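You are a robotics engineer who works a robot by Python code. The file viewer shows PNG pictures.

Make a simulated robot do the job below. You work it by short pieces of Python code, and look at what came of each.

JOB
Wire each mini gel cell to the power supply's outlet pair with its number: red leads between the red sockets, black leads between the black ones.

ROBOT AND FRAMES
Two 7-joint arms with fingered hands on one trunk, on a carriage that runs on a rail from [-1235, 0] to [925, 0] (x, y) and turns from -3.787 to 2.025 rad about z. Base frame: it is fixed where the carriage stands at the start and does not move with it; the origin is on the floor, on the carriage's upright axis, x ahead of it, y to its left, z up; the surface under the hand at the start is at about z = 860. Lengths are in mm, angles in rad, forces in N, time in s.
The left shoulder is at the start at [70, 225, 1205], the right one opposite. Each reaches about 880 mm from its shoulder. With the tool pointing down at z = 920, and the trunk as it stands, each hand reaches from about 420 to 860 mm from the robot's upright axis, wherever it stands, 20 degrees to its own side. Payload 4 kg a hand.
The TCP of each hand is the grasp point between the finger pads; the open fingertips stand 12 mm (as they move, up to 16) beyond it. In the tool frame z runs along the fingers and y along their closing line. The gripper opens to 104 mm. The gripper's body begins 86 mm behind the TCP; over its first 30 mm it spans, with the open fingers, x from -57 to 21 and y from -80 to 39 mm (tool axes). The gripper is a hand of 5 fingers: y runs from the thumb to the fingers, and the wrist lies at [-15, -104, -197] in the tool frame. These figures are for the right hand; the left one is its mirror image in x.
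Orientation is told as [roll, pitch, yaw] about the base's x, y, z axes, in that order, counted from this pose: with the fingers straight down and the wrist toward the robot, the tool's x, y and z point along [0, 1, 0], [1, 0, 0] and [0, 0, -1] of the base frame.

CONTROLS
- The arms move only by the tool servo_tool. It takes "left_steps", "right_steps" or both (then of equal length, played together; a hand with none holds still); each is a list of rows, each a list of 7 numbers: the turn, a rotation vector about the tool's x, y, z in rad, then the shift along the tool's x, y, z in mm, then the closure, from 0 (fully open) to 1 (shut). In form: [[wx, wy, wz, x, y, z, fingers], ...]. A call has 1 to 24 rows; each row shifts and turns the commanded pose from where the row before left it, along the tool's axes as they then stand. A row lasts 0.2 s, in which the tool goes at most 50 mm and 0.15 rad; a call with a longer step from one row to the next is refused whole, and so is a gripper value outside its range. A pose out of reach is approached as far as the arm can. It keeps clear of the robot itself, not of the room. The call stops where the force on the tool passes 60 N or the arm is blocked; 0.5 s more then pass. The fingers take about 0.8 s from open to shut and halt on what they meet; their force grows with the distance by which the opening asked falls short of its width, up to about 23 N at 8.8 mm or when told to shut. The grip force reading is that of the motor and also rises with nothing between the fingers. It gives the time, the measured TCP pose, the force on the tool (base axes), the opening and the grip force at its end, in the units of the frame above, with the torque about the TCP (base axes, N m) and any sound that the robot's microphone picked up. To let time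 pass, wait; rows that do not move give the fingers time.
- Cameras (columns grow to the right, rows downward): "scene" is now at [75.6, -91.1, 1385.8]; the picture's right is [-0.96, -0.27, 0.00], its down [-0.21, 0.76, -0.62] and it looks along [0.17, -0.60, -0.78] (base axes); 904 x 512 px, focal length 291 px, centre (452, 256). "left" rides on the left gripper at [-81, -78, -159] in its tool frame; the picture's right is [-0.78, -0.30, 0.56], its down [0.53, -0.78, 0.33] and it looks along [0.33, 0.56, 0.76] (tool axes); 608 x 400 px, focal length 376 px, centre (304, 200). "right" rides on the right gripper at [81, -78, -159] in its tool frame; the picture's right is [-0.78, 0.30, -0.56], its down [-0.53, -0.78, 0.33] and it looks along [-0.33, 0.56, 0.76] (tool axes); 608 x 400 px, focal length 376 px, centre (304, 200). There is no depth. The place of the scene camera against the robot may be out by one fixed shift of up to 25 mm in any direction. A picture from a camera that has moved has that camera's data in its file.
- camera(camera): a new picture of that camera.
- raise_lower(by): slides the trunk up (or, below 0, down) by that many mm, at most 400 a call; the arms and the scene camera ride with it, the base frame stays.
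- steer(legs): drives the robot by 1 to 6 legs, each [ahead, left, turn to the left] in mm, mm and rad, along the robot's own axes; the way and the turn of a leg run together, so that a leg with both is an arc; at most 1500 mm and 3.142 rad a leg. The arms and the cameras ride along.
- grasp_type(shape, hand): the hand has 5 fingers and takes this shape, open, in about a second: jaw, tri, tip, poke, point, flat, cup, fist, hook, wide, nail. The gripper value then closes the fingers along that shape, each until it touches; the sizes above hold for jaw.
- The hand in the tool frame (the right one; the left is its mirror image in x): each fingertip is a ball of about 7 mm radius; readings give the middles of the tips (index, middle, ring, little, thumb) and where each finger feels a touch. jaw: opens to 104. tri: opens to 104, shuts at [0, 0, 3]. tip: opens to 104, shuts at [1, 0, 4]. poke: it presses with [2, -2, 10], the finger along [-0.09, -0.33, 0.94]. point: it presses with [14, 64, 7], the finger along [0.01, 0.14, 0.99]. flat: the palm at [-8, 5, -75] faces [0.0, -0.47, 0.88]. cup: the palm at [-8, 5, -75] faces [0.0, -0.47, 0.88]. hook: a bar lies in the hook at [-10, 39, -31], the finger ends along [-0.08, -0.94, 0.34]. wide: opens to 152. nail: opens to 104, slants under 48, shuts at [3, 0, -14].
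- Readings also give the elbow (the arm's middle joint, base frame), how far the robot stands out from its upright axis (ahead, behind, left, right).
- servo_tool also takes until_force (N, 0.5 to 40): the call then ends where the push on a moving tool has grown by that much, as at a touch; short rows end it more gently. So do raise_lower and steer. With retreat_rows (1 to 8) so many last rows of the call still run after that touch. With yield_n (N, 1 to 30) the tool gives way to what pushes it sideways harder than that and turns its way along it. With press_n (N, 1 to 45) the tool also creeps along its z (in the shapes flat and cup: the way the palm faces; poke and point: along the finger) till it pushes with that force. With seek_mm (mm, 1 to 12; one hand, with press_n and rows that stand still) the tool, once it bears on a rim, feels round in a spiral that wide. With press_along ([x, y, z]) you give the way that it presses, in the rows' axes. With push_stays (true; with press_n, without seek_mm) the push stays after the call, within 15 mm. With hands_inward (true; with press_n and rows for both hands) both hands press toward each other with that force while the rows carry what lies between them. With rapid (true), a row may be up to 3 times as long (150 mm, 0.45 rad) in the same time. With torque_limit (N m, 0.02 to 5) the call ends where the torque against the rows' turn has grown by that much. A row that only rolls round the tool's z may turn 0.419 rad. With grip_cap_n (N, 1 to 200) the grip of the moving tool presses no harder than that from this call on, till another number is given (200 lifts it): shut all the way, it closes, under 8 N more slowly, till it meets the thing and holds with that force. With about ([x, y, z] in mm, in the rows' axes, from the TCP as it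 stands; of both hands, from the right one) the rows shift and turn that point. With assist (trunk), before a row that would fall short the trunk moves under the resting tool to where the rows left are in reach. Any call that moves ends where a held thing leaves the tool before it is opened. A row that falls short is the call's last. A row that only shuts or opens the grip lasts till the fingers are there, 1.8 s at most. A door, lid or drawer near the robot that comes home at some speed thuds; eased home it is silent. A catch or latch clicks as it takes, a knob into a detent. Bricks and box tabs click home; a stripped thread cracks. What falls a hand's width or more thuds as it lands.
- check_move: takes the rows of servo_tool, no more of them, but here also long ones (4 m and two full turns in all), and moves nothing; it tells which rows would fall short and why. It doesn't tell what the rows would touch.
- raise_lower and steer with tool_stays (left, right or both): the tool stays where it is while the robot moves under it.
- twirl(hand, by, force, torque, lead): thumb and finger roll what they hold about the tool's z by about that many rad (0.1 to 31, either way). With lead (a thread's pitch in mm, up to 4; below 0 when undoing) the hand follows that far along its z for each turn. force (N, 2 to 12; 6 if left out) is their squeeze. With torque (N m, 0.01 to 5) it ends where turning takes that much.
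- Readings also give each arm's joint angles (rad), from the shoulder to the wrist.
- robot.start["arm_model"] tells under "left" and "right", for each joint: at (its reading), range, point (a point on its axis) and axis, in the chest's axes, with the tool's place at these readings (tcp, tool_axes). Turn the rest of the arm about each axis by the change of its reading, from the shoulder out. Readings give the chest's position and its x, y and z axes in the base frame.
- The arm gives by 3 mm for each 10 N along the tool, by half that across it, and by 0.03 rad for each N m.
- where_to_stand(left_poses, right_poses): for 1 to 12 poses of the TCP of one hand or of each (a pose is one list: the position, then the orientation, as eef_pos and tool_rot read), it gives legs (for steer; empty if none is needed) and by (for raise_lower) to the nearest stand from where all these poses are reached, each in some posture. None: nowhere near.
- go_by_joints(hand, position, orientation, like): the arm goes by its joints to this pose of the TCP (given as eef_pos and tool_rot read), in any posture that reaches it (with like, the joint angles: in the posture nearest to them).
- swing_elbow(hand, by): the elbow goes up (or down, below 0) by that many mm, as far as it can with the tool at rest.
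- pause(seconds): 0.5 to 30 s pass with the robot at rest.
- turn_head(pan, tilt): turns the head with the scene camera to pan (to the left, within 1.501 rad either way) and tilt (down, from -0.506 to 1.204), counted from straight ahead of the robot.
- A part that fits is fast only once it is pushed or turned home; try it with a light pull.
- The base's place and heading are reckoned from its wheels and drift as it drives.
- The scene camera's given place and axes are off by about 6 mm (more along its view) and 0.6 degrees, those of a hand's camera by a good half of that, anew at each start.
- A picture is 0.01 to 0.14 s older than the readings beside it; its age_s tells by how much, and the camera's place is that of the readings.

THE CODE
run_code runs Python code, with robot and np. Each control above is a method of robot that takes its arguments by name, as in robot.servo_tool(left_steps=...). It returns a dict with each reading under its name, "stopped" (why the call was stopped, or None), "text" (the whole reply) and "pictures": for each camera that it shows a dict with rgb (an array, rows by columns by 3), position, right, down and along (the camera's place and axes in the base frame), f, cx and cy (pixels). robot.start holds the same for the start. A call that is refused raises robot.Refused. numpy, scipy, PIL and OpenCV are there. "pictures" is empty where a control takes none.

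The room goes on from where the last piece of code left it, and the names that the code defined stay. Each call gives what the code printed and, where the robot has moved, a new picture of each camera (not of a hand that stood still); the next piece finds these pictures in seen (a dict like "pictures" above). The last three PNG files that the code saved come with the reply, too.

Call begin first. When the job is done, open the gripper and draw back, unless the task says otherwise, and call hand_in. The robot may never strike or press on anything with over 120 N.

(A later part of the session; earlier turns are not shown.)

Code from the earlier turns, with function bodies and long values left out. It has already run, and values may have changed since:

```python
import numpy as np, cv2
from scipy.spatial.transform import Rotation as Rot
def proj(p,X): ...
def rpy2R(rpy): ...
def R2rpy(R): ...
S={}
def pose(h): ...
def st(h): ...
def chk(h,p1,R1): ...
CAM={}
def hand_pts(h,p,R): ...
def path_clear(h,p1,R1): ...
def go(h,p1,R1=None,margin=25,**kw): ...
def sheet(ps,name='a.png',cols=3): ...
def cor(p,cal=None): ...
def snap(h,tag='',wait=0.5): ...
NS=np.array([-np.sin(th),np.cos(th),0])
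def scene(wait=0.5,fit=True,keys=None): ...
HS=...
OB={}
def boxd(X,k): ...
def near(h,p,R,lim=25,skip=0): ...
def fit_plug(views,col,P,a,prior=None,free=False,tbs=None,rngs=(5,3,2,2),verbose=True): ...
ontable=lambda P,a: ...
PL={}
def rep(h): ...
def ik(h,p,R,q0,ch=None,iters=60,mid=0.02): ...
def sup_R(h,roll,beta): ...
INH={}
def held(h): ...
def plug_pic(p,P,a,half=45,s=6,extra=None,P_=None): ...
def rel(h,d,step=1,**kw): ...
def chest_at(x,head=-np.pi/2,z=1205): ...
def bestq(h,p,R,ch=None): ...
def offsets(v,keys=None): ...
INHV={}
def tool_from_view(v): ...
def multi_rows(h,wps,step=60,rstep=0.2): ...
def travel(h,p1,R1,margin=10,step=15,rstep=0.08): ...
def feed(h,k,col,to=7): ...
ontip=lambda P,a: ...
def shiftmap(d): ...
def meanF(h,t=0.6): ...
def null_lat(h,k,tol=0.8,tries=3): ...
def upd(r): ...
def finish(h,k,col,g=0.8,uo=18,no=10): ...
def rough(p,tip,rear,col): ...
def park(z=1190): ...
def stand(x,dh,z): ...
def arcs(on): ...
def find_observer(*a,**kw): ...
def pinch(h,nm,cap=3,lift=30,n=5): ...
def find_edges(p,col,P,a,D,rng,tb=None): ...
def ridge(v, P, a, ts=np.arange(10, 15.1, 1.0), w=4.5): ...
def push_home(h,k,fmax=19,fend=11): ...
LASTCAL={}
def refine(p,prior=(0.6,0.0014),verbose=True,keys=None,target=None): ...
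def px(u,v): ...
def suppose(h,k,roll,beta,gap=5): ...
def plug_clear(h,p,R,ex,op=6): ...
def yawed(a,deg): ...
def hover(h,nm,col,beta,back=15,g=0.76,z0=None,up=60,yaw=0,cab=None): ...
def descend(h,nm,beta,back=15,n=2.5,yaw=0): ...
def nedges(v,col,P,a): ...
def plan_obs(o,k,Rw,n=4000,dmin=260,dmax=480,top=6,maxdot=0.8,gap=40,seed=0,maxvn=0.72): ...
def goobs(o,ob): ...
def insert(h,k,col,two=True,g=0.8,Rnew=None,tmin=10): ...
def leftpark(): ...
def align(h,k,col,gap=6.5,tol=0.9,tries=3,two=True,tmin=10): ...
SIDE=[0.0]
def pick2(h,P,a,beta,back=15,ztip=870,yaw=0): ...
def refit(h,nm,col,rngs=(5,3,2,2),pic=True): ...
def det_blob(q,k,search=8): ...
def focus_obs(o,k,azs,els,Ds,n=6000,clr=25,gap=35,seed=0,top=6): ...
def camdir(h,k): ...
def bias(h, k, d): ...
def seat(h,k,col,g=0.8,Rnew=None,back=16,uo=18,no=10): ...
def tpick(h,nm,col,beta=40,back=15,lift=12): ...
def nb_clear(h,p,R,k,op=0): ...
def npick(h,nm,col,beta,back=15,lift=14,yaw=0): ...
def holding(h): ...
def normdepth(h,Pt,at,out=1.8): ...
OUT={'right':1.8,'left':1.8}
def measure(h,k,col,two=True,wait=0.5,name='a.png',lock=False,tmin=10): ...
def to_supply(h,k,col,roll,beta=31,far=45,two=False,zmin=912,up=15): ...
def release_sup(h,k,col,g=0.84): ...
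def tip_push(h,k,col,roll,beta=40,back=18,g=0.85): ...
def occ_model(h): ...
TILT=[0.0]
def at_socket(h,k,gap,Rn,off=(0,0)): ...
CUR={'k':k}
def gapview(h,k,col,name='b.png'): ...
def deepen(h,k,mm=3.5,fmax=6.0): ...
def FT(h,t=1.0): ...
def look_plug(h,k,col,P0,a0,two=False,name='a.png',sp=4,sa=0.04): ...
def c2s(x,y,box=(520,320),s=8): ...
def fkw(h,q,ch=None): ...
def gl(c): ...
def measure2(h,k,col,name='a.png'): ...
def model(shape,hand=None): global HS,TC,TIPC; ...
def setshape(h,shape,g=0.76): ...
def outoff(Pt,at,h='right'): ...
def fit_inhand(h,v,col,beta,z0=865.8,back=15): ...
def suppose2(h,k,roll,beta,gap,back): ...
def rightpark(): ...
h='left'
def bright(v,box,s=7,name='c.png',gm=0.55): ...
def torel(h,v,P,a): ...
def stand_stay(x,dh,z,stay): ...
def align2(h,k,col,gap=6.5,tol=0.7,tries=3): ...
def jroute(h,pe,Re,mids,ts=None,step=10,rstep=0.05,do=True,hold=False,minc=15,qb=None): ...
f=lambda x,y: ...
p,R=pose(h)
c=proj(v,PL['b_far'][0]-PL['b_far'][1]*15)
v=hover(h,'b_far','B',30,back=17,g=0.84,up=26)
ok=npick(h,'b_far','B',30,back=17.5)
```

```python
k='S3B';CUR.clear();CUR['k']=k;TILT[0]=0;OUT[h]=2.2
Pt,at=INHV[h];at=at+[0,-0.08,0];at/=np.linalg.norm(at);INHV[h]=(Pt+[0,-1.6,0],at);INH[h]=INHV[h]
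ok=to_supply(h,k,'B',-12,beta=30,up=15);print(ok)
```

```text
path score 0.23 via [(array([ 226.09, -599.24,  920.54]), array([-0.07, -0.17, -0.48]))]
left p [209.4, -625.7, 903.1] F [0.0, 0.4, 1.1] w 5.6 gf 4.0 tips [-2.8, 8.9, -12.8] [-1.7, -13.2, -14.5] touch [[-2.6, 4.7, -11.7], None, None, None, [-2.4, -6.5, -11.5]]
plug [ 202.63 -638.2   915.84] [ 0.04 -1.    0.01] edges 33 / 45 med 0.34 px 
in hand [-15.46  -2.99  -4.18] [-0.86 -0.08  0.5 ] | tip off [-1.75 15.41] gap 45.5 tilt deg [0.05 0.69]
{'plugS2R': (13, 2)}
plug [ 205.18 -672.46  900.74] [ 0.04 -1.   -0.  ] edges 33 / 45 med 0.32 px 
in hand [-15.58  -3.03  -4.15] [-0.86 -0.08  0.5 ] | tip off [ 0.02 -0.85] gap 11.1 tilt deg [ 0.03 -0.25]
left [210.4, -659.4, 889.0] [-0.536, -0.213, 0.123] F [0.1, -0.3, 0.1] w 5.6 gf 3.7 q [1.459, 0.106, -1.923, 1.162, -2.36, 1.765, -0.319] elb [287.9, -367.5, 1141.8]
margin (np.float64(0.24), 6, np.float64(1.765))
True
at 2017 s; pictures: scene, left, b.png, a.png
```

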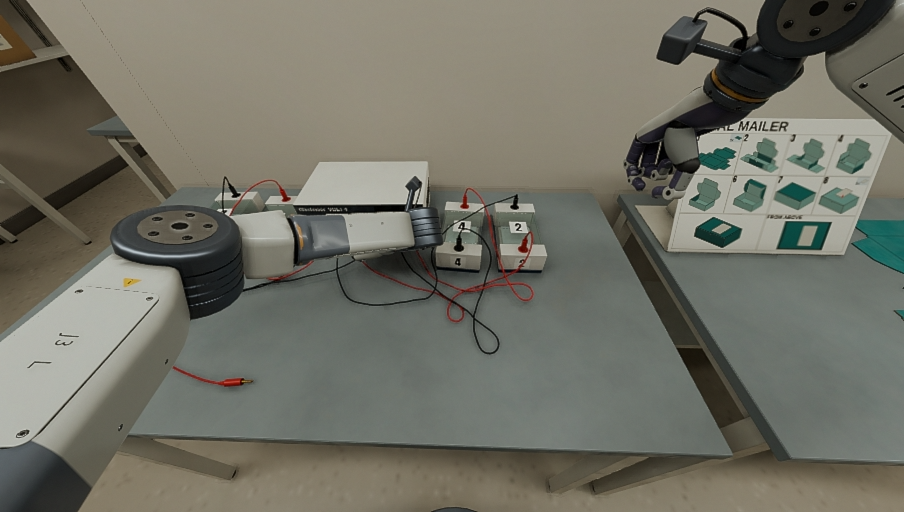

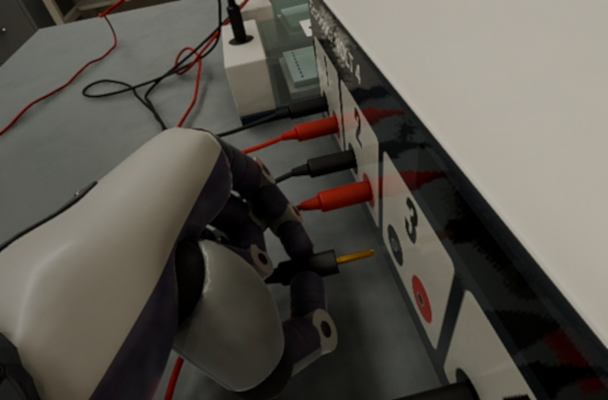

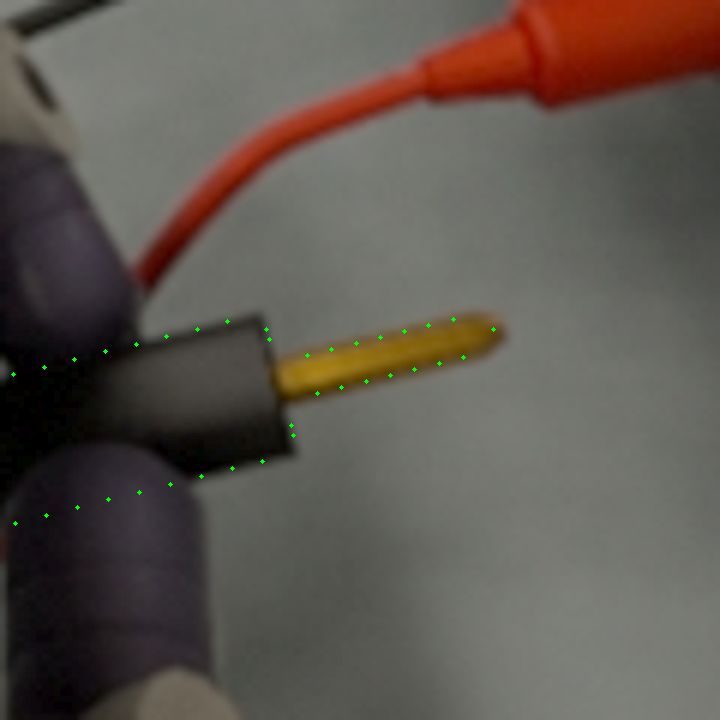

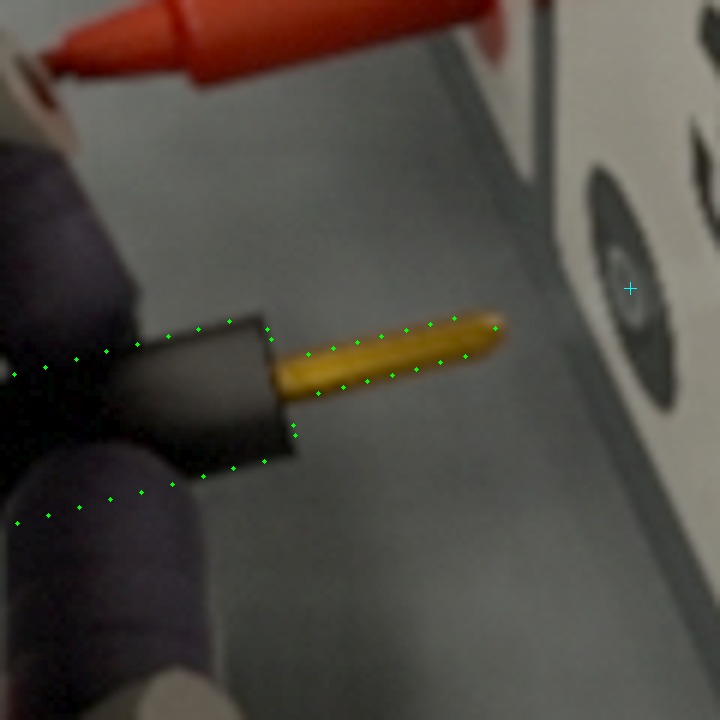

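```python
ok=align(h,k,'B',two=False);print(ok)
if ok:
    gap=feed(h,k,'B');rep(h);print(gap)
```

```text
plug [ 205.73 -676.1   901.08] [ 0.04 -1.   -0.  ] edges 33 / 45 med 0.32 px 
in hand [-15.59  -3.04  -4.18] [-0.86 -0.08  0.5 ] | tip off [ 0.32 -0.41] gap 7.4 tilt deg [-0.14 -0.13]
True
STOP stopped in row 11 (left hand): the force on the tool changed by as much as was asked; the commanded pose now lies on the row's line, as far along as the tool got
  by pose: tip off [-0.55  1.46] depth 4.8 Fn 0.3
shoulder gap 12.8 tilt deg [ 1.78 -0.41] score 38
STOP stopped in row 6 (left hand): the force on the tool changed by as much as was asked; the commanded pose now lies on the row's line, as far along as the tool got
left p [211.9, -676.7, 889.9] F [1.0, 3.3, -0.6] w 5.2 gf 9.0 tips [-4.9, 8.2, -12.6] [-1.9, -11.6, -15.3] touch [[-5.2, 3.6, -10.0], None, None, None, [-4.4, -7.0, -10.0]]
  by pose: tip off [0.62 0.5 ] depth 5.5 Fn 3.3
left p [211.9, -676.7, 889.9] F [1.0, 3.3, -0.6] w 5.2 gf 9.0 tips [-4.9, 8.2, -12.6] [-1.9, -11.6, -15.3] touch [[-5.2, 3.6, -10.0], None, None, None, [-4.4, -7.0, -10.0]]
12.758460874733604
at 2024 s; pictures: scene, left, a.png, b.png
```

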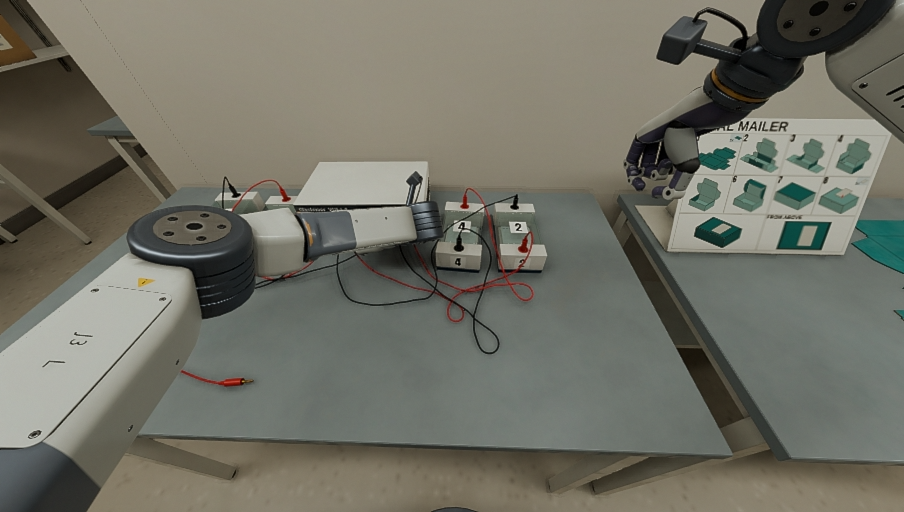

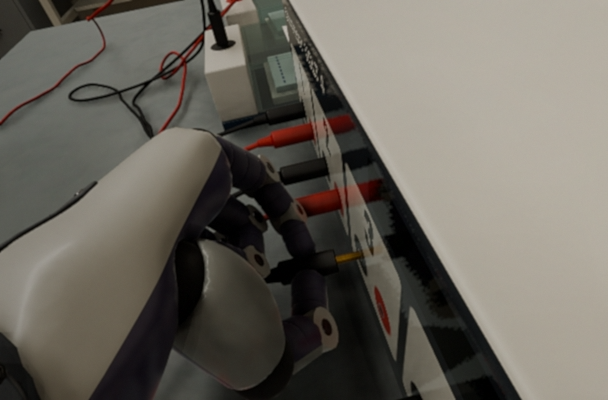

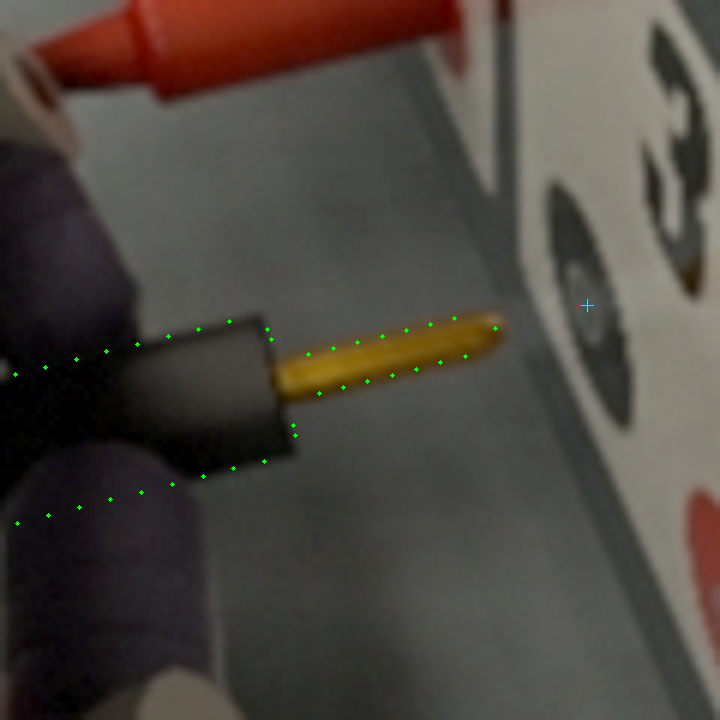

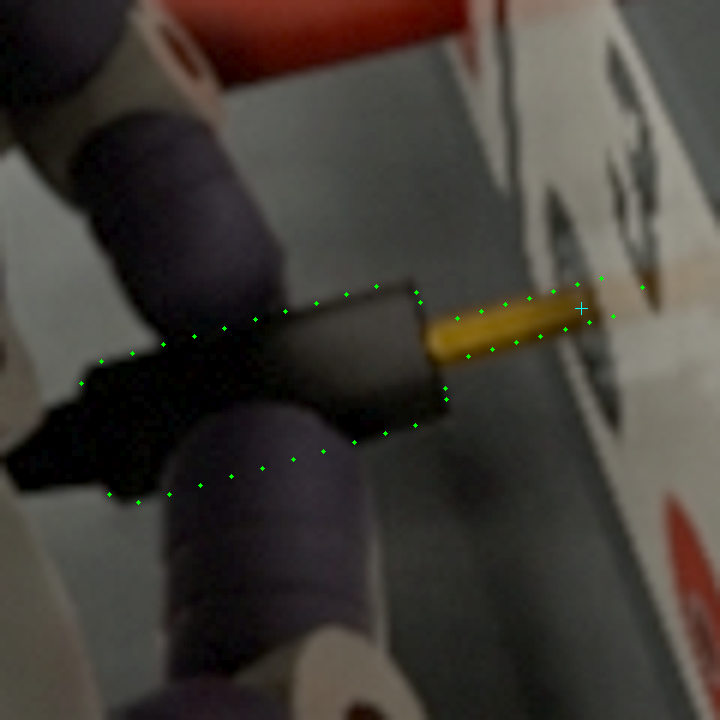

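```python
deepen(h,k,mm=2.5,fmax=5.5);g_=gapview(h,k,'B');rep(h)
if g_<13:
    ok=seat(h,k,'B',g=0.82,back=17,uo=16,no=8);print(ok)
```

```text
pushed 1.2 F 4.0 lat [ 0.07 -0.15] adv 0.7 [[-4.1, 4.0, -9.6], None, None, None, [-4.6, -7.2, -9.6]]
  pushed 2.4 F 3.8 lat [-0.   -0.25] adv 2.0 [[-4.0, 4.5, -10.3], None, None, None, [-4.8, -7.0, -9.7]]
  pushed 3.6 F 4.2 lat [-0.83 -0.69] adv 3.1 [[-3.9, 4.2, -10.1], None, None, None, [-5.3, -6.9, -10.5]]
(no landmarks in left view, last correction kept)
shoulder gap 7.7 tilt deg [ 2.09 -1.69] score 33
left p [212.0, -680.1, 890.1] F [-1.9, 3.2, -0.3] w 5.2 gf 9.0 tips [-3.7, 9.1, -13.4] [-1.9, -11.6, -15.3] touch [[-1.3, 3.7, -10.9], None, None, None, [-5.9, -7.4, -10.3]]
left p [211.9, -680.7, 888.6] F [0.5, 0.5, 0.9] w 19.7 gf 0.1 tips [-1.8, 17.3, -12.5] [-3.5, -16.5, -15.1] touch None
(no landmarks in left view, last correction kept)
shoulder gap 6.8 tilt deg [-0.78  2.71] score 36
centre err [ 0.65 -0.73  0.1 ]
left p [211.2, -681.6, 884.9] F [1.5, 0.6, 1.3] w 7.8 gf 7.7 tips [-4.4, 10.3, -13.7] [-2.7, -12.2, -16.3] touch [[-2.9, 4.6, -13.9], None, None, None, [-3.5, -7.0, -16.4]]
left p [212.6, -682.5, 884.5] F [5.5, 2.1, -0.3] w 6.1 gf 15.1 tips [-8.9, 9.2, -12.4] [-2.2, -11.6, -16.8] touch [[-10.5, 3.5, -10.4], None, None, None, [-3.1, -5.6, -16.3]]
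   gap 6.0 F 2.3 lat [1.29 0.33] gf 23.0 snap False
   gap 3.7 F 4.2 lat [0.98 0.73] gf 22.7 snap False
   gap 3.1 F 7.7 lat [0.58 0.11] gf 23.0 snap False
   gap 2.0 F 9.4 lat [0.25 0.88] gf 23.2 snap False
   gap 1.6 F 12.4 lat [0.72 0.99] gf 22.5 snap False
SOUND heard: snap
    ['heard: snap']
   gap -3.2 F 9.2 lat [-0.26  0.78] gf 23.1 snap True
   gap -3.7 F 10.6 lat [-0.26  0.26] gf 22.5 snap True
   gap -3.4 F 14.4 lat [ 1.04 -0.19] gf 22.9 snap True
snapped True (np.float64(0.34), 6, np.float64(1.667)) {'supply': (5, 7), 'plugS2R': (7, 2), 'plugS4B': (17, 9)}
unload [(13.9, 8.6), (8.4, 8.6), (2.8, 11.3), (2.7, 10.9), (0.2, 10.6)]
True
at 2061 s; pictures: scene, left, b.png, f.png
```

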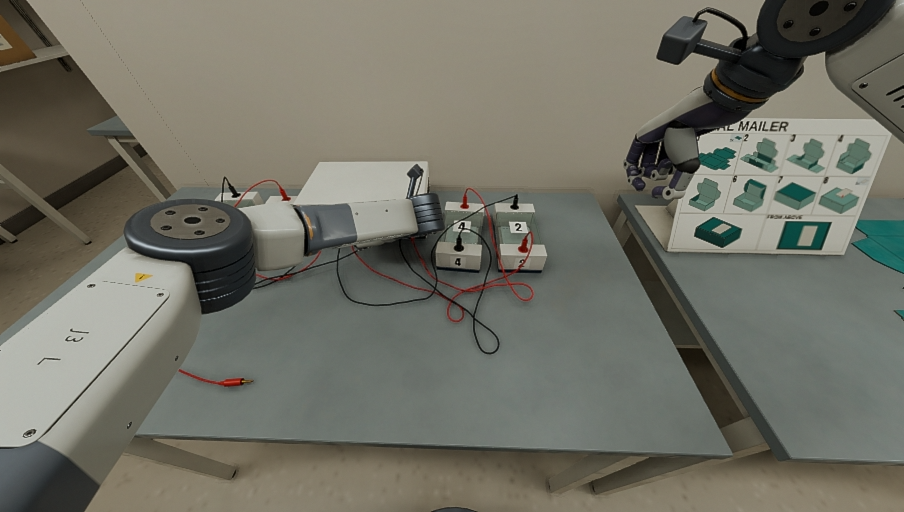

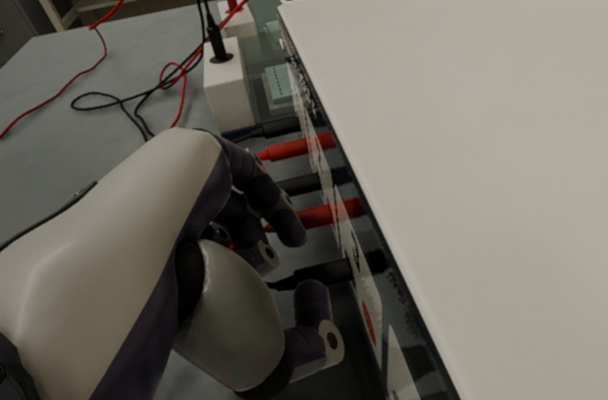

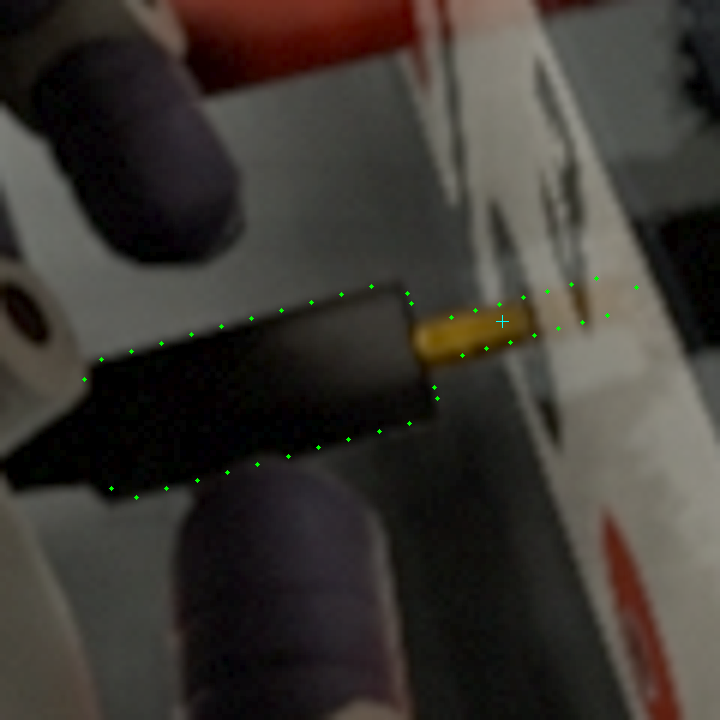

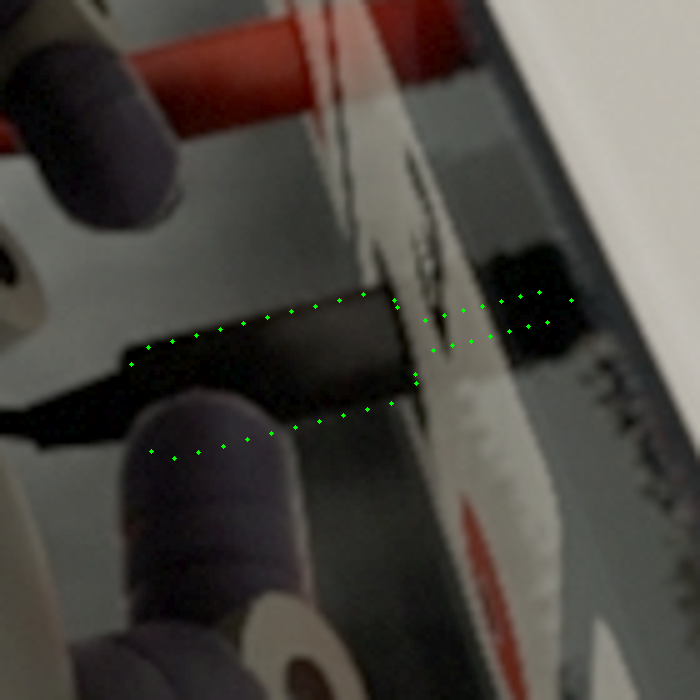

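```python
rel(h,NS*25+np.array([0,0,50]),step=10);rep(h)
rel(h,NS*60+np.array([30,0,20]),step=20)
sc=scene();PL['r_far']=fit_plug([sc],'R',*PL['r_far'],ontable,rngs=(3,2,1.5))
SIDE[0]=0
pa,Ra=pick2(h,*PL['r_far'],30,23.5,870);print(bestq(h,pa,Ra)[:2])
arcs(True)
try:r=travel(h,pa+[0,-60,70],Ra,margin=15,step=30,rstep=0.12)
finally:arcs(False)
st(h);print(robot.check_move(left_steps=multi_rows(h,[pose(h),(pa+[0,0,40],Ra),(pa-[0,0,5],Ra)],40,0.2))['text'][:200])
```

```text
left p [209.7, -658.2, 953.0] F [0.2, 0.1, -0.3] w 18.5 gf 0.1 tips [-2.9, 17.3, -13.2] [-2.1, -16.7, -14.4] touch None
scene fit 5 0.04 [-0.47 -0.83 -1.05]
plug [ 359.76 -342.58  865.79] [-1.  -0.1  0. ] edges 41 / 43 med 0.23 px 
(np.float64(0.09880849259851177), array([ 0.94,  1.68, -1.57,  2.1 , -1.42,  0.22, -2.9 ]))
path score 0.27 via []
left [378.4, -401.0, 925.6] [-0.524, -0.005, -1.467] F [-0.3, -0.5, -0.2] w 18.5 gf 0.1 q [1.887, 1.628, -2.19, 2.066, -1.491, 0.52, -2.707] elb [558.9, 14.4, 1170.8]
every row is in reach
left fingertips at the last pose, as now bent (base frame): [[383.0, -357.0, 864.0], [408.0, -334.0, 888.0], [426.0, -329.0, 887.0], [440.0, -327.0, 887.0], [382.0, -323.0, 866.0
at 2068 s; pictures: scene, left
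```

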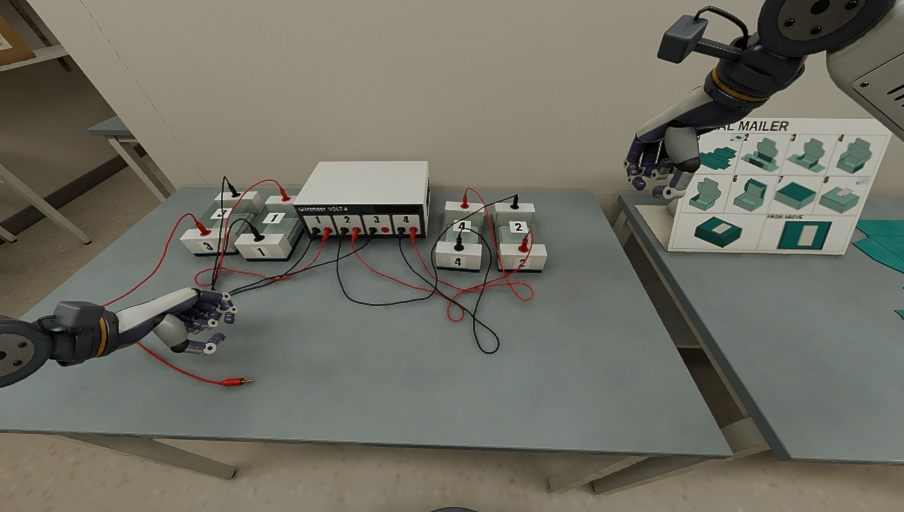

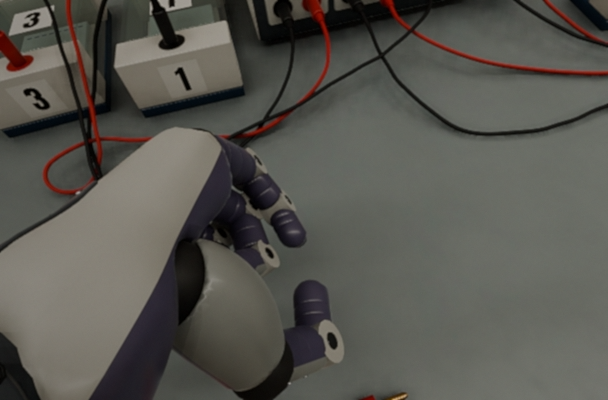

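```python
stand_stay(40,0.33,1190,'left');LASTCAL.clear();st(h)
v=hover(h,'r_far','R',30,back=23.5,g=0.78,up=45);st(h)
pa,Ra=pick2(h,*PL['r_far'],30,23.5,866);print(chk(h,pa,Ra)[:60])
```

```text
drive None [38.2, 0.8, -1.244]
left [378.5, -399.3, 925.0] [-0.525, 0.0, -1.468] F [0.0, -0.2, -0.9] w 18.5 gf 0.1 q [1.77, 1.223, -2.124, 2.084, -1.789, 0.414, -2.255] elb [616.9, -15.1, 1198.1]
clear {'table': (4, 7)} {}
path score 0.36 via []
(no landmarks in left view)
plug [ 360.06 -342.51  865.8 ] [-0.99 -0.1   0.  ] edges 36 / 43 med 0.22 px 
margin (np.float64(0.33), 4, np.float64(0.339))
left [377.3, -342.6, 878.5] [-0.523, -0.004, -1.476] F [0.6, 0.6, 0.0] w 22.1 gf 0.2 q [1.634, 1.356, -2.152, 2.18, -2.025, 0.339, -2.192] elb [614.9, 28.2, 1177.5]
every row is in reach
left fingertips at the last pose, as n
at 2079 s; pictures: scene, right, left, h.png
```

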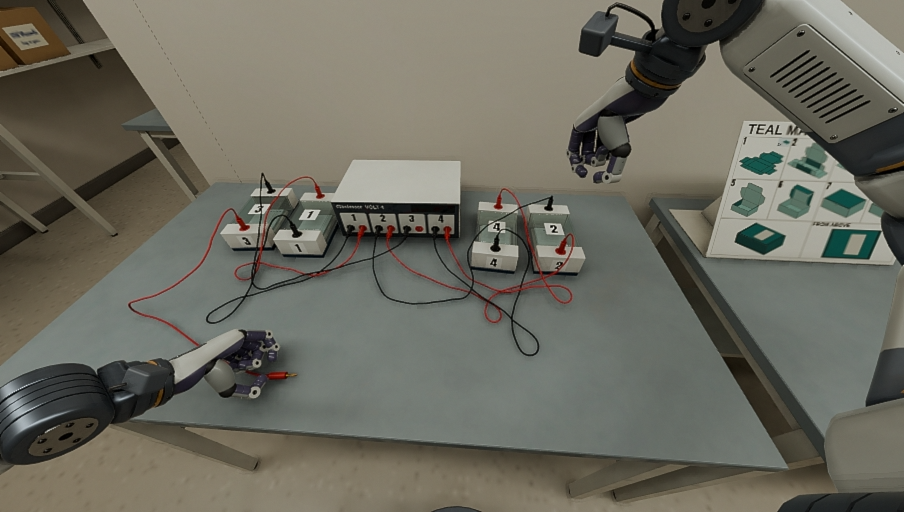

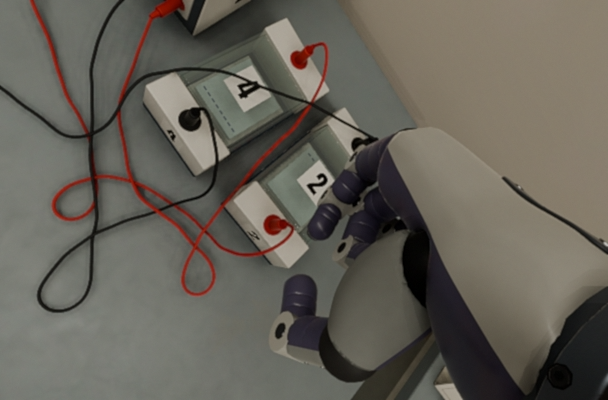

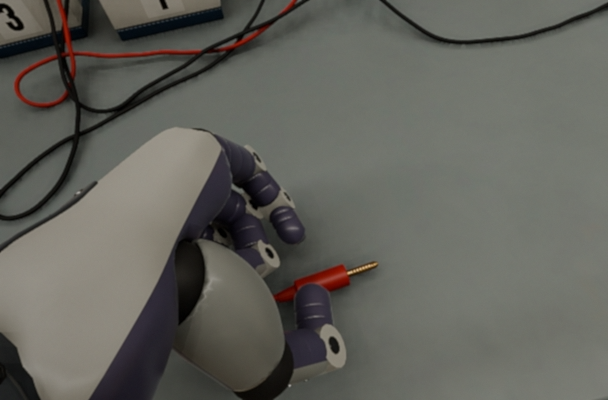

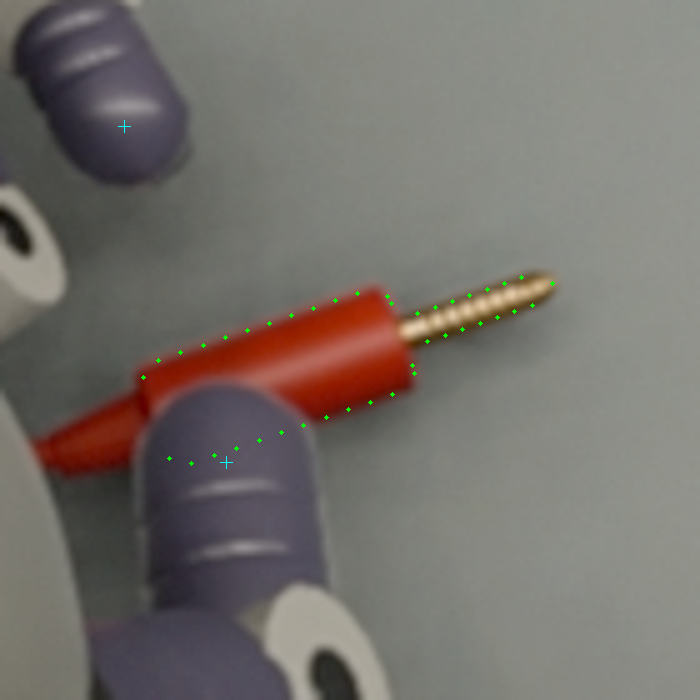

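```python
PL['r_far']=torel(h,v,*PL['r_far'])
ok=npick(h,'r_far','R',30,back=24);print(ok)
if ok:
    INHV[h]=normdepth(h,*INHV[h],2.3);INH[h]=INHV[h]
    rel(h,[0,0,12],step=6);rep(h)
```

```text
view-vs-reading [0.1 0.9 1.7]
left p [378.2, -344.1, 853.1] F [0.7, 0.6, 1.4] w 22.6 gf 0.0 tips [-2.6, 18.6, -13.1] [-2.6, -18.4, -15.1] touch [[3.0, 19.8, -8.6], None, None, None, [1.7, -21.1, -7.7]]
want [ 378.81 -341.67  856.55]
tips z [865.8, 867.4]
left p [379.4, -343.0, 853.1] F [1.0, 0.8, 2.3] w 7.1 gf 4.8 tips [-3.6, 8.9, -13.3] [-3.1, -12.6, -15.6] touch [[-1.5, 6.3, -12.5], None, None, None, [-3.4, -7.3, -12.1]]
(no landmarks in left view)
edges 34
in hand [-23.48  -2.53   0.1 ] [-0.89 -0.11  0.44] out 3.7 back 24.4
left p [379.4, -343.7, 867.9] F [0.0, 0.2, -0.1] w 6.0 gf 4.1 tips [-4.4, 9.3, -13.1] [-3.3, -12.6, -15.3] touch [[-2.4, 4.8, -12.2], None, None, None, [-2.9, -6.5, -13.2]]
True
left p [379.7, -343.7, 879.5] F [0.3, -0.1, 0.1] w 6.0 gf 3.4 tips [-4.4, 9.3, -13.1] [-3.3, -12.6, -15.3] touch [[-1.7, 3.5, -12.0], None, None, None, [-2.8, -6.3, -12.7]]
at 2090 s; pictures: scene, left, p.png
```

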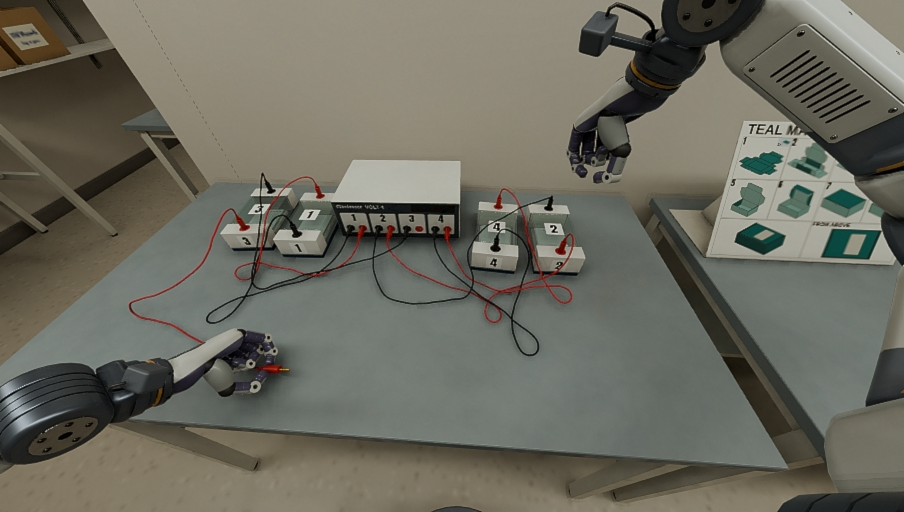

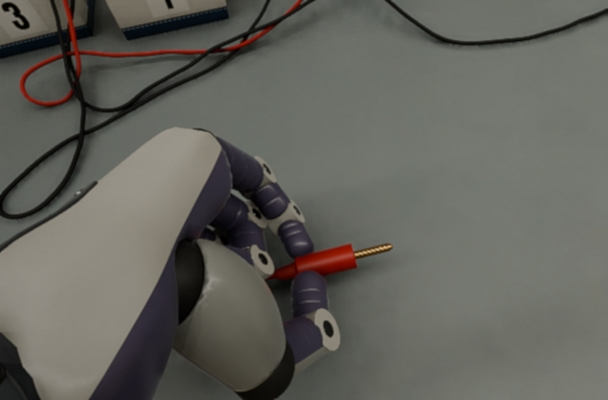

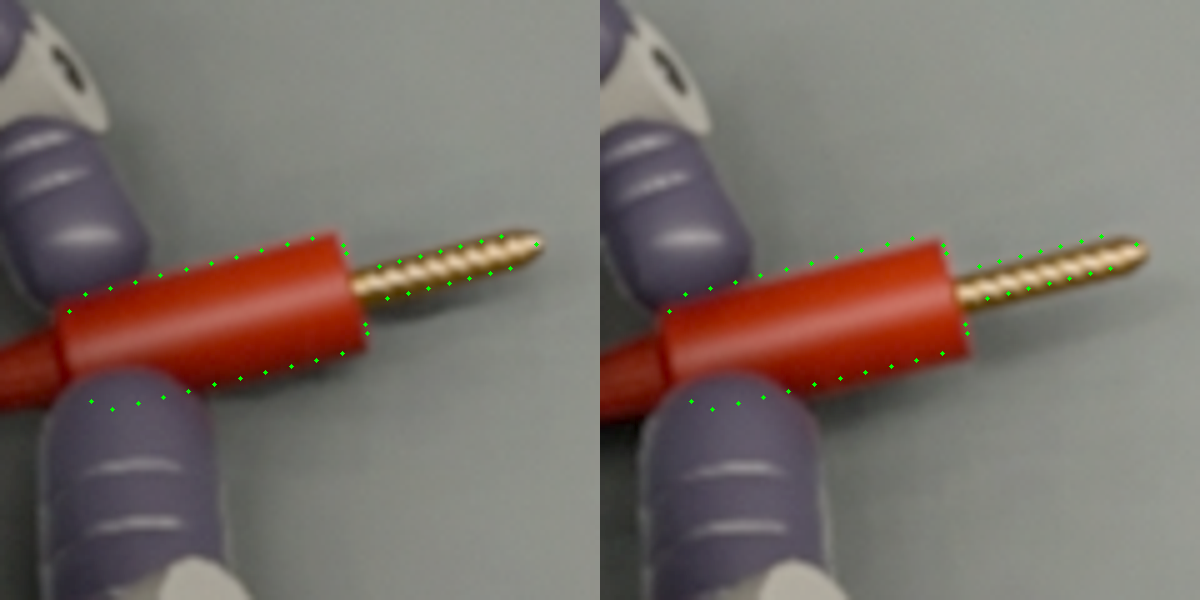

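```python
k='S3R';CUR.clear();CUR['k']=k
a=np.array([-0.5,-0.86,0]);pa,Ra=pick2(h,np.array([250,-530,865.8]),a,30,24,870);pa[2]=895
for x,dh in ((40,.33),(0,.33),(-70,.33),(-70,.2)):print(x,dh,bestq(h,pa,Ra,chest_at(x,-np.pi/2+dh,1190))[:2],[round(bestq(h,*y,chest_at(x,-np.pi/2+dh,1190))[0],2) for y in (suppose2(h,k,-16,30,10,24),suppose2(h,k,-10,40,0,19))])
r=travel(h,pa,Ra,margin=10,step=10,rstep=0.05);rep(h);st(h)
if r is not None and holding(h):
    stand_stay(-70,0.22,1190,'left');LASTCAL.clear();rep(h);st(h);st('right')
    v1=snap(h);print(offsets(cor(v1)))
```

```text
40 0.33 (np.float64(0.298723015792151), array([ 1.56,  0.44, -1.98,  1.97, -2.56,  1.4 , -0.45])) [-1, np.float64(0.02)]
0 0.33 (np.float64(0.25560805380748386), array([ 1.52,  0.57, -1.94,  1.99, -2.61,  1.35, -0.54])) [np.float64(0.06), np.float64(0.14)]
-70 0.33 (np.float64(0.2180994011406372), array([ 1.45,  0.76, -1.84,  1.97, -2.64,  1.24, -0.72])) [np.float64(0.24), np.float64(0.31)]
-70 0.2 (np.float64(0.17938247807860241), array([ 1.41,  0.95, -1.82,  2.07, -2.68,  1.28, -0.7 ])) [np.float64(0.35), np.float64(0.39)]
path score 0.23 via [(array([ 345.27, -448.76,  898.52]), array([-0.11,  0.06, -0.74]))]
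left p [258.1, -512.1, 894.4] F [-0.8, 0.4, -0.3] w 5.4 gf 4.3 tips [-4.4, 9.3, -13.1] [-3.3, -12.6, -15.3] touch [[-2.5, 2.9, -10.5], None, None, None, [-3.5, -6.9, -11.1]]
left [258.1, -512.1, 894.4] [-0.53, 0.002, -0.524] F [-0.8, 0.4, -0.3] w 5.4 gf 4.3 q [1.412, 0.496, -1.798, 1.988, -2.632, 1.491, -0.578] elb [510.6, -235.8, 1131.3]
drive None [-70.1, 0.7, -1.345]
left p [257.9, -511.9, 894.0] F [-0.3, -0.1, -0.1] w 4.8 gf 3.6 tips [-4.4, 9.3, -13.1] [-2.0, -13.2, -14.7] touch [[-1.3, 4.2, -9.8], None, None, None, [-2.9, -6.4, -10.6]]
left [257.9, -511.9, 894.0] [-0.524, 0.0, -0.53] F [-0.3, -0.1, -0.1] w 4.8 gf 3.6 q [1.447, 0.918, -1.843, 2.065, -2.667, 1.269, -0.693] elb [467.2, -175.6, 1153.5]
right [-286.7, -532.2, 1132.0] [-0.004, 0.299, -1.352] F [0.0, -0.1, -0.3] w 21.9 gf 0.1 q [1.639, 1.18, -1.129, 1.916, 1.527, -1.782, 0.709] elb [-542.7, -327.6, 1203.9]
{}
at 2103 s; pictures: scene, right, left
```

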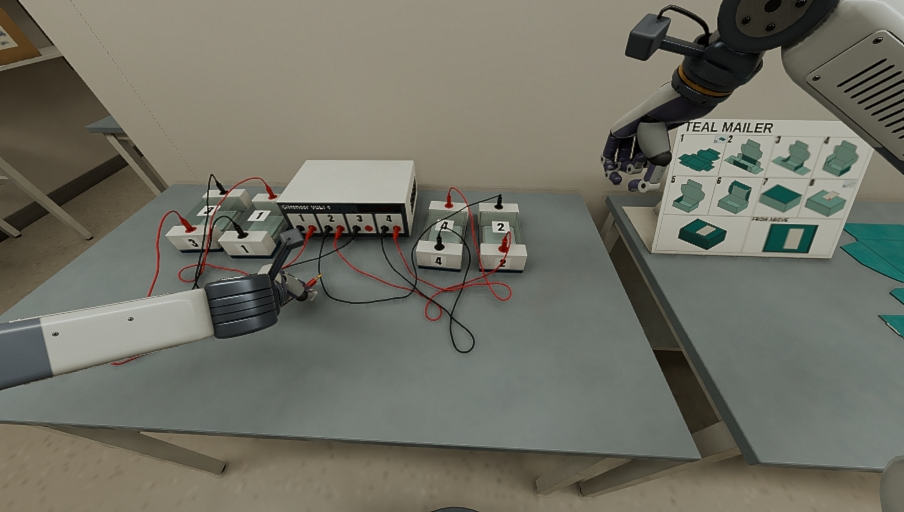

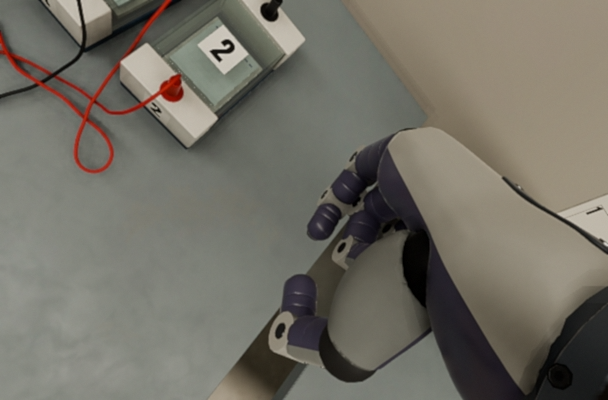

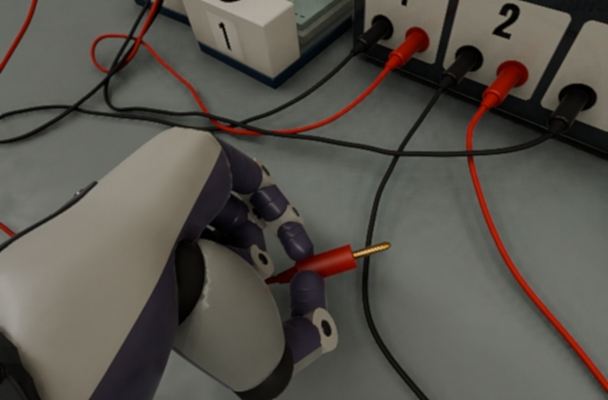

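```python
b=np.radians(30);Pt,at=INHV[h];at=np.array([-np.cos(b),-0.1,np.sin(b)]);at/=np.linalg.norm(at)
INHV[h]=normdepth(h,Pt,at,2.3);INH[h]=INHV[h];OUT[h]=2.3
measure(h,k,'R',two=False,name='b.png')
arcs(True)
for roll in (-10,-14,-17,-20,-23):
    out=[]
    for g in (-3,-6,-9):
        x=at_socket(h,k,g,sup_R(h,roll,30));out.append(nb_clear(h,*x,k,0))
    print(roll,out,{kk:vv for kk,vv in near(h,*x,lim=25,skip=2).items() if not kk.startswith('plugS')},round(bestq(h,*x)[0],2))
arcs(False)
```

```text
(no landmarks in left view)
plug [ 244.63 -528.1   907.74] [-0.54 -0.84  0.05] edges 40 / 45 med 0.24 px 
in hand [-23.19  -3.79  -1.02] [-0.89 -0.04  0.46] | tip off [63.6   8.97] gap 157.1 tilt deg [-32.77   2.85]
-10 [{'S4B': (-0.2, 7), 'S3B': (4.0, 2)}, {'S4B': (-1.3, 7), 'S3B': (3.4, 2)}, {'S4B': (-1.7, 7), 'S3B': (2.9, 2)}] {'arcC4B': (-23, 28)} 0.38
-14 [{'S4B': (0.4, 7), 'S3B': (5.6, 2)}, {'S4B': (-0.6, 7), 'S3B': (5.0, 2)}, {'S4B': (-1.0, 7), 'S3B': (4.6, 2)}] {'arcC4B': (-33, 28), 'plugC4B': (19, 28)} 0.35
-17 [{'S4B': (1.2, 7), 'S3B': (6.8, 2)}, {'S4B': (0.2, 7), 'S3B': (6.2, 2)}, {'S4B': (-0.7, 8), 'S3B': (5.8, 2)}] {'arcC4B': (-40, 28), 'plugC4B': (11, 28)} 0.33
-20 [{'S4B': (2.1, 7), 'S3B': (8.0, 2)}, {'S4B': (0.5, 8), 'S3B': (7.4, 2)}, {'S4B': (-2.1, 8), 'S3B': (6.8, 25)}] {'table': (24, 7), 'arcC4B': (-48, 28), 'plugC4B': (3, 28)} 0.31
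-23 [{'S4B': (2.6, 8), 'S3B': (9.2, 25)}, {'S4B': (-0.3, 8), 'S3B': (8.7, 2)}, {'S4B': (-3.1, 8), 'S3B': (7.6, 25)}] {'c4': (18, 28), 'table': (22, 7), 'arcC4B': (-56, 28), 'plugC4B': (-5, 28)} 0.3
at 2103 s; pictures: scene, b.png
```

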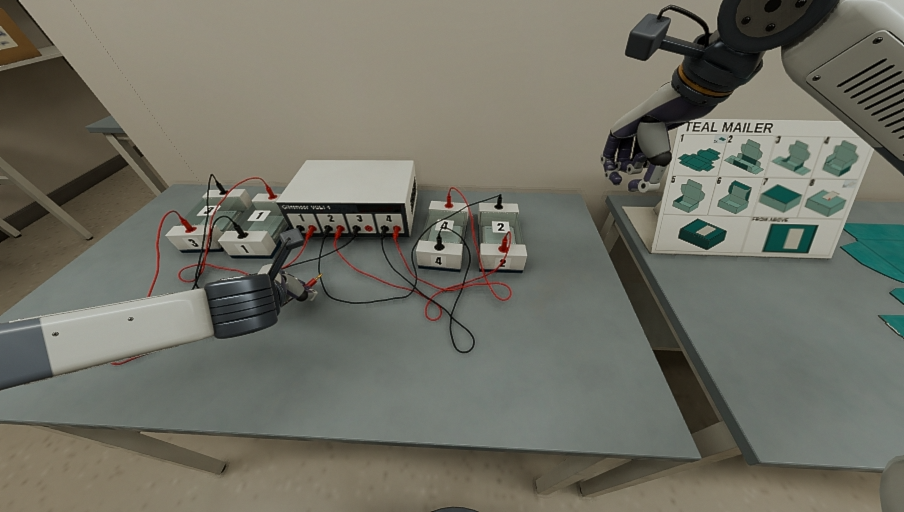

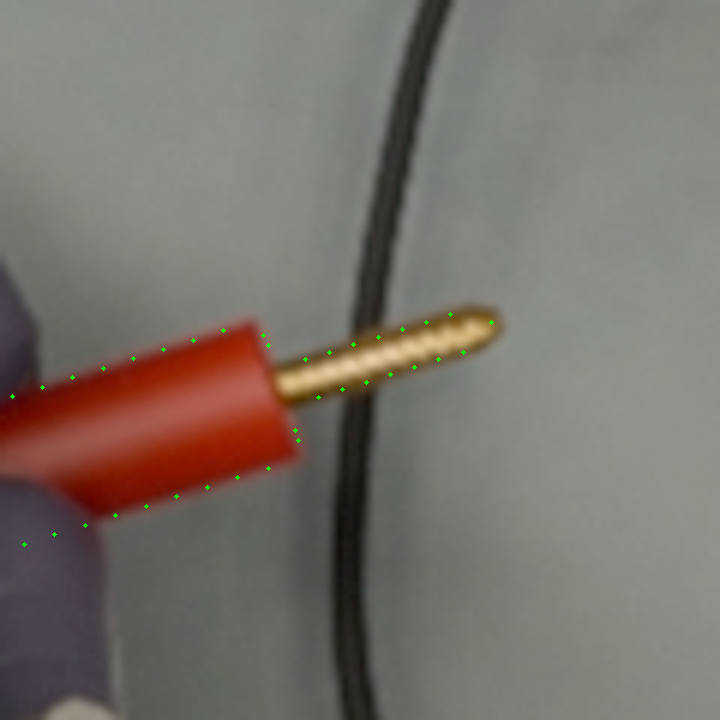

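```python
P,a=held(h);T=P+a*0
c,Rc=CAM['right'];rng=np.random.default_rng(1);q0=np.array(S['right_joint angles']);cand=[];Rn=rpy2R([0,0,-np.pi/2]);Y=hand_pts(h,*pose(h))
arcs(True)
try:
  for i in range(2500):
    az,el,D=np.radians(rng.uniform(150,200)),np.radians(rng.uniform(8,25)),rng.uniform(260,380)
    v=-np.array([np.cos(az)*np.cos(el),np.sin(az)*np.cos(el),np.sin(el)])
    px=np.array([rng.uniform(60,240),rng.uniform(50,330)])
    d=Rc@np.array([(px[0]-304)/375.7,(px[1]-200)/375.7,1]);d/=np.linalg.norm(d)
    R=Rot.from_rotvec(v*rng.uniform(-np.pi,np.pi)).as_matrix()@Rot.align_vectors([v],[d])[0].as_matrix()
    if Rot.from_matrix(Rn.T@R).magnitude()>2.1:continue
    p=T-v*D-R@c;X=hand_pts('right',p,R)
    if min((boxd(X,b)-HS[:,3]).min() for b in OB)<45:continue
    if (np.linalg.norm(X[:,None]-Y[None],axis=2)-HS[:,3][:,None]-HS[:,3][None]).min()<55:continue
    cand.append((np.degrees(el)*8+D,p,R,np.degrees([az,el]),D))
finally:arcs(False)
cand.sort(key=lambda x:x[0]);obs=[]
for sc_,p,R,ae,D in cand[:150]:
    q,err,mar,pts=ik('right',p,R,q0,iters=30)
    if err<0.003 and mar>0.15 and pts[3:5,2].min()>1020:
        obs.append((sc_,p,R));print(len(obs)-1,p,R2rpy(R),ae.round(),round(D),q,round(mar,2),chk('right',p,R)[:22].strip(),path_clear('right',p,R)[:2])
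    if len(obs)>=5:break
```

```text
0 [  93.41 -522.31 1007.45] [-1.09 -0.61  0.56] [158.  10.] 329 [ 0.91  0.71 -1.25  1.96 -0.11 -0.03  0.35] 0.56 every row is in reach (73, 'other')
1 [ 108.32 -533.16  980.33] [-0.79 -0.62  0.34] [156.  13.] 316 [ 1.07  0.67 -1.39  1.89  0.28 -0.14  0.26] 0.62 every row is in reach (68, 'other')
2 [  58.11 -529.22 1034.07] [-1.01 -0.64  0.25] [153.  15.] 350 [ 0.94  0.78 -1.26  2.15 -0.26 -0.42  0.61] 0.37 every row is in reach (89, 'other')
3 [  93.69 -532.86 1037.56] [-0.96 -0.57  0.39] [156.  19.] 336 [ 1.11  0.72 -1.34  2.02  0.2  -0.27  0.27] 0.49 every row is in reach (60, 'other')
4 [  90.29 -466.21 1007.83] [-0.31 -0.95  0.21] [155.  17.] 376 [ 1.25  0.78 -1.65  1.94  0.8   0.27  0.26] 0.58 every row is in reach (76, 'other')
at 2103 s; pictures: scene
```

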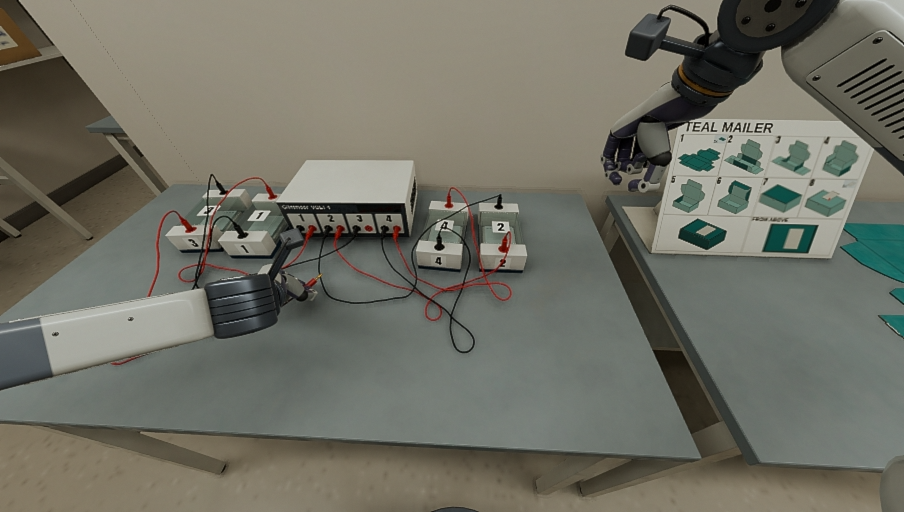

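```python
r=goobs('right',obs[2])
v=cor(snap(h));v['occ']=occ_model(h);w=cor(snap('right',wait=0));w['occ']=occ_model(h)
P0_,a0_=held(h)
P,a=fit_plug([v,w],'R',P0_,a0_,lambda P,a:np.r_[(P-P0_)/4,(a-a0_)/0.2],tbs=[np.r_[1.5,3,np.arange(4.5,26,2.5)],np.r_[1.5,3,np.arange(4.5,15,2.5)]],rngs=(6,4,3,2,2))
pv,Rv=tool_from_view(v);Pt,at=Rv.T@(P-pv),Rv.T@a;print('two-view in hand',Pt,at,'out',outoff(Pt,at),'before',INHV[h])
sheet([plug_pic(x,P+a*5,a,half=hf,s=s,P_=P) for x,hf,s in zip((v,w),(60,40),(6,9))],'a.png',cols=2)
```

```text
right [58.1, -529.9, 1033.6] [-1.007, -0.641, 0.251] F [-0.6, -0.2, -0.2] w 21.9 gf 0.1 q [0.944, 0.785, -1.264, 2.149, -0.267, -0.421, 0.623] elb [-447.6, -370.9, 1040.5]
plug [ 244.8  -529.11  906.88] [-0.56 -0.8   0.2 ] edges 72 / 80 med 0.26 px 
two-view in hand [-23.48  -3.22  -0.05] [-0.95 -0.08  0.32] out 6.8125844718695 before (array([-23.19,  -3.79,  -1.02]), array([-0.89, -0.04,  0.46]))
at 2107 s; pictures: scene, right, a.png
```

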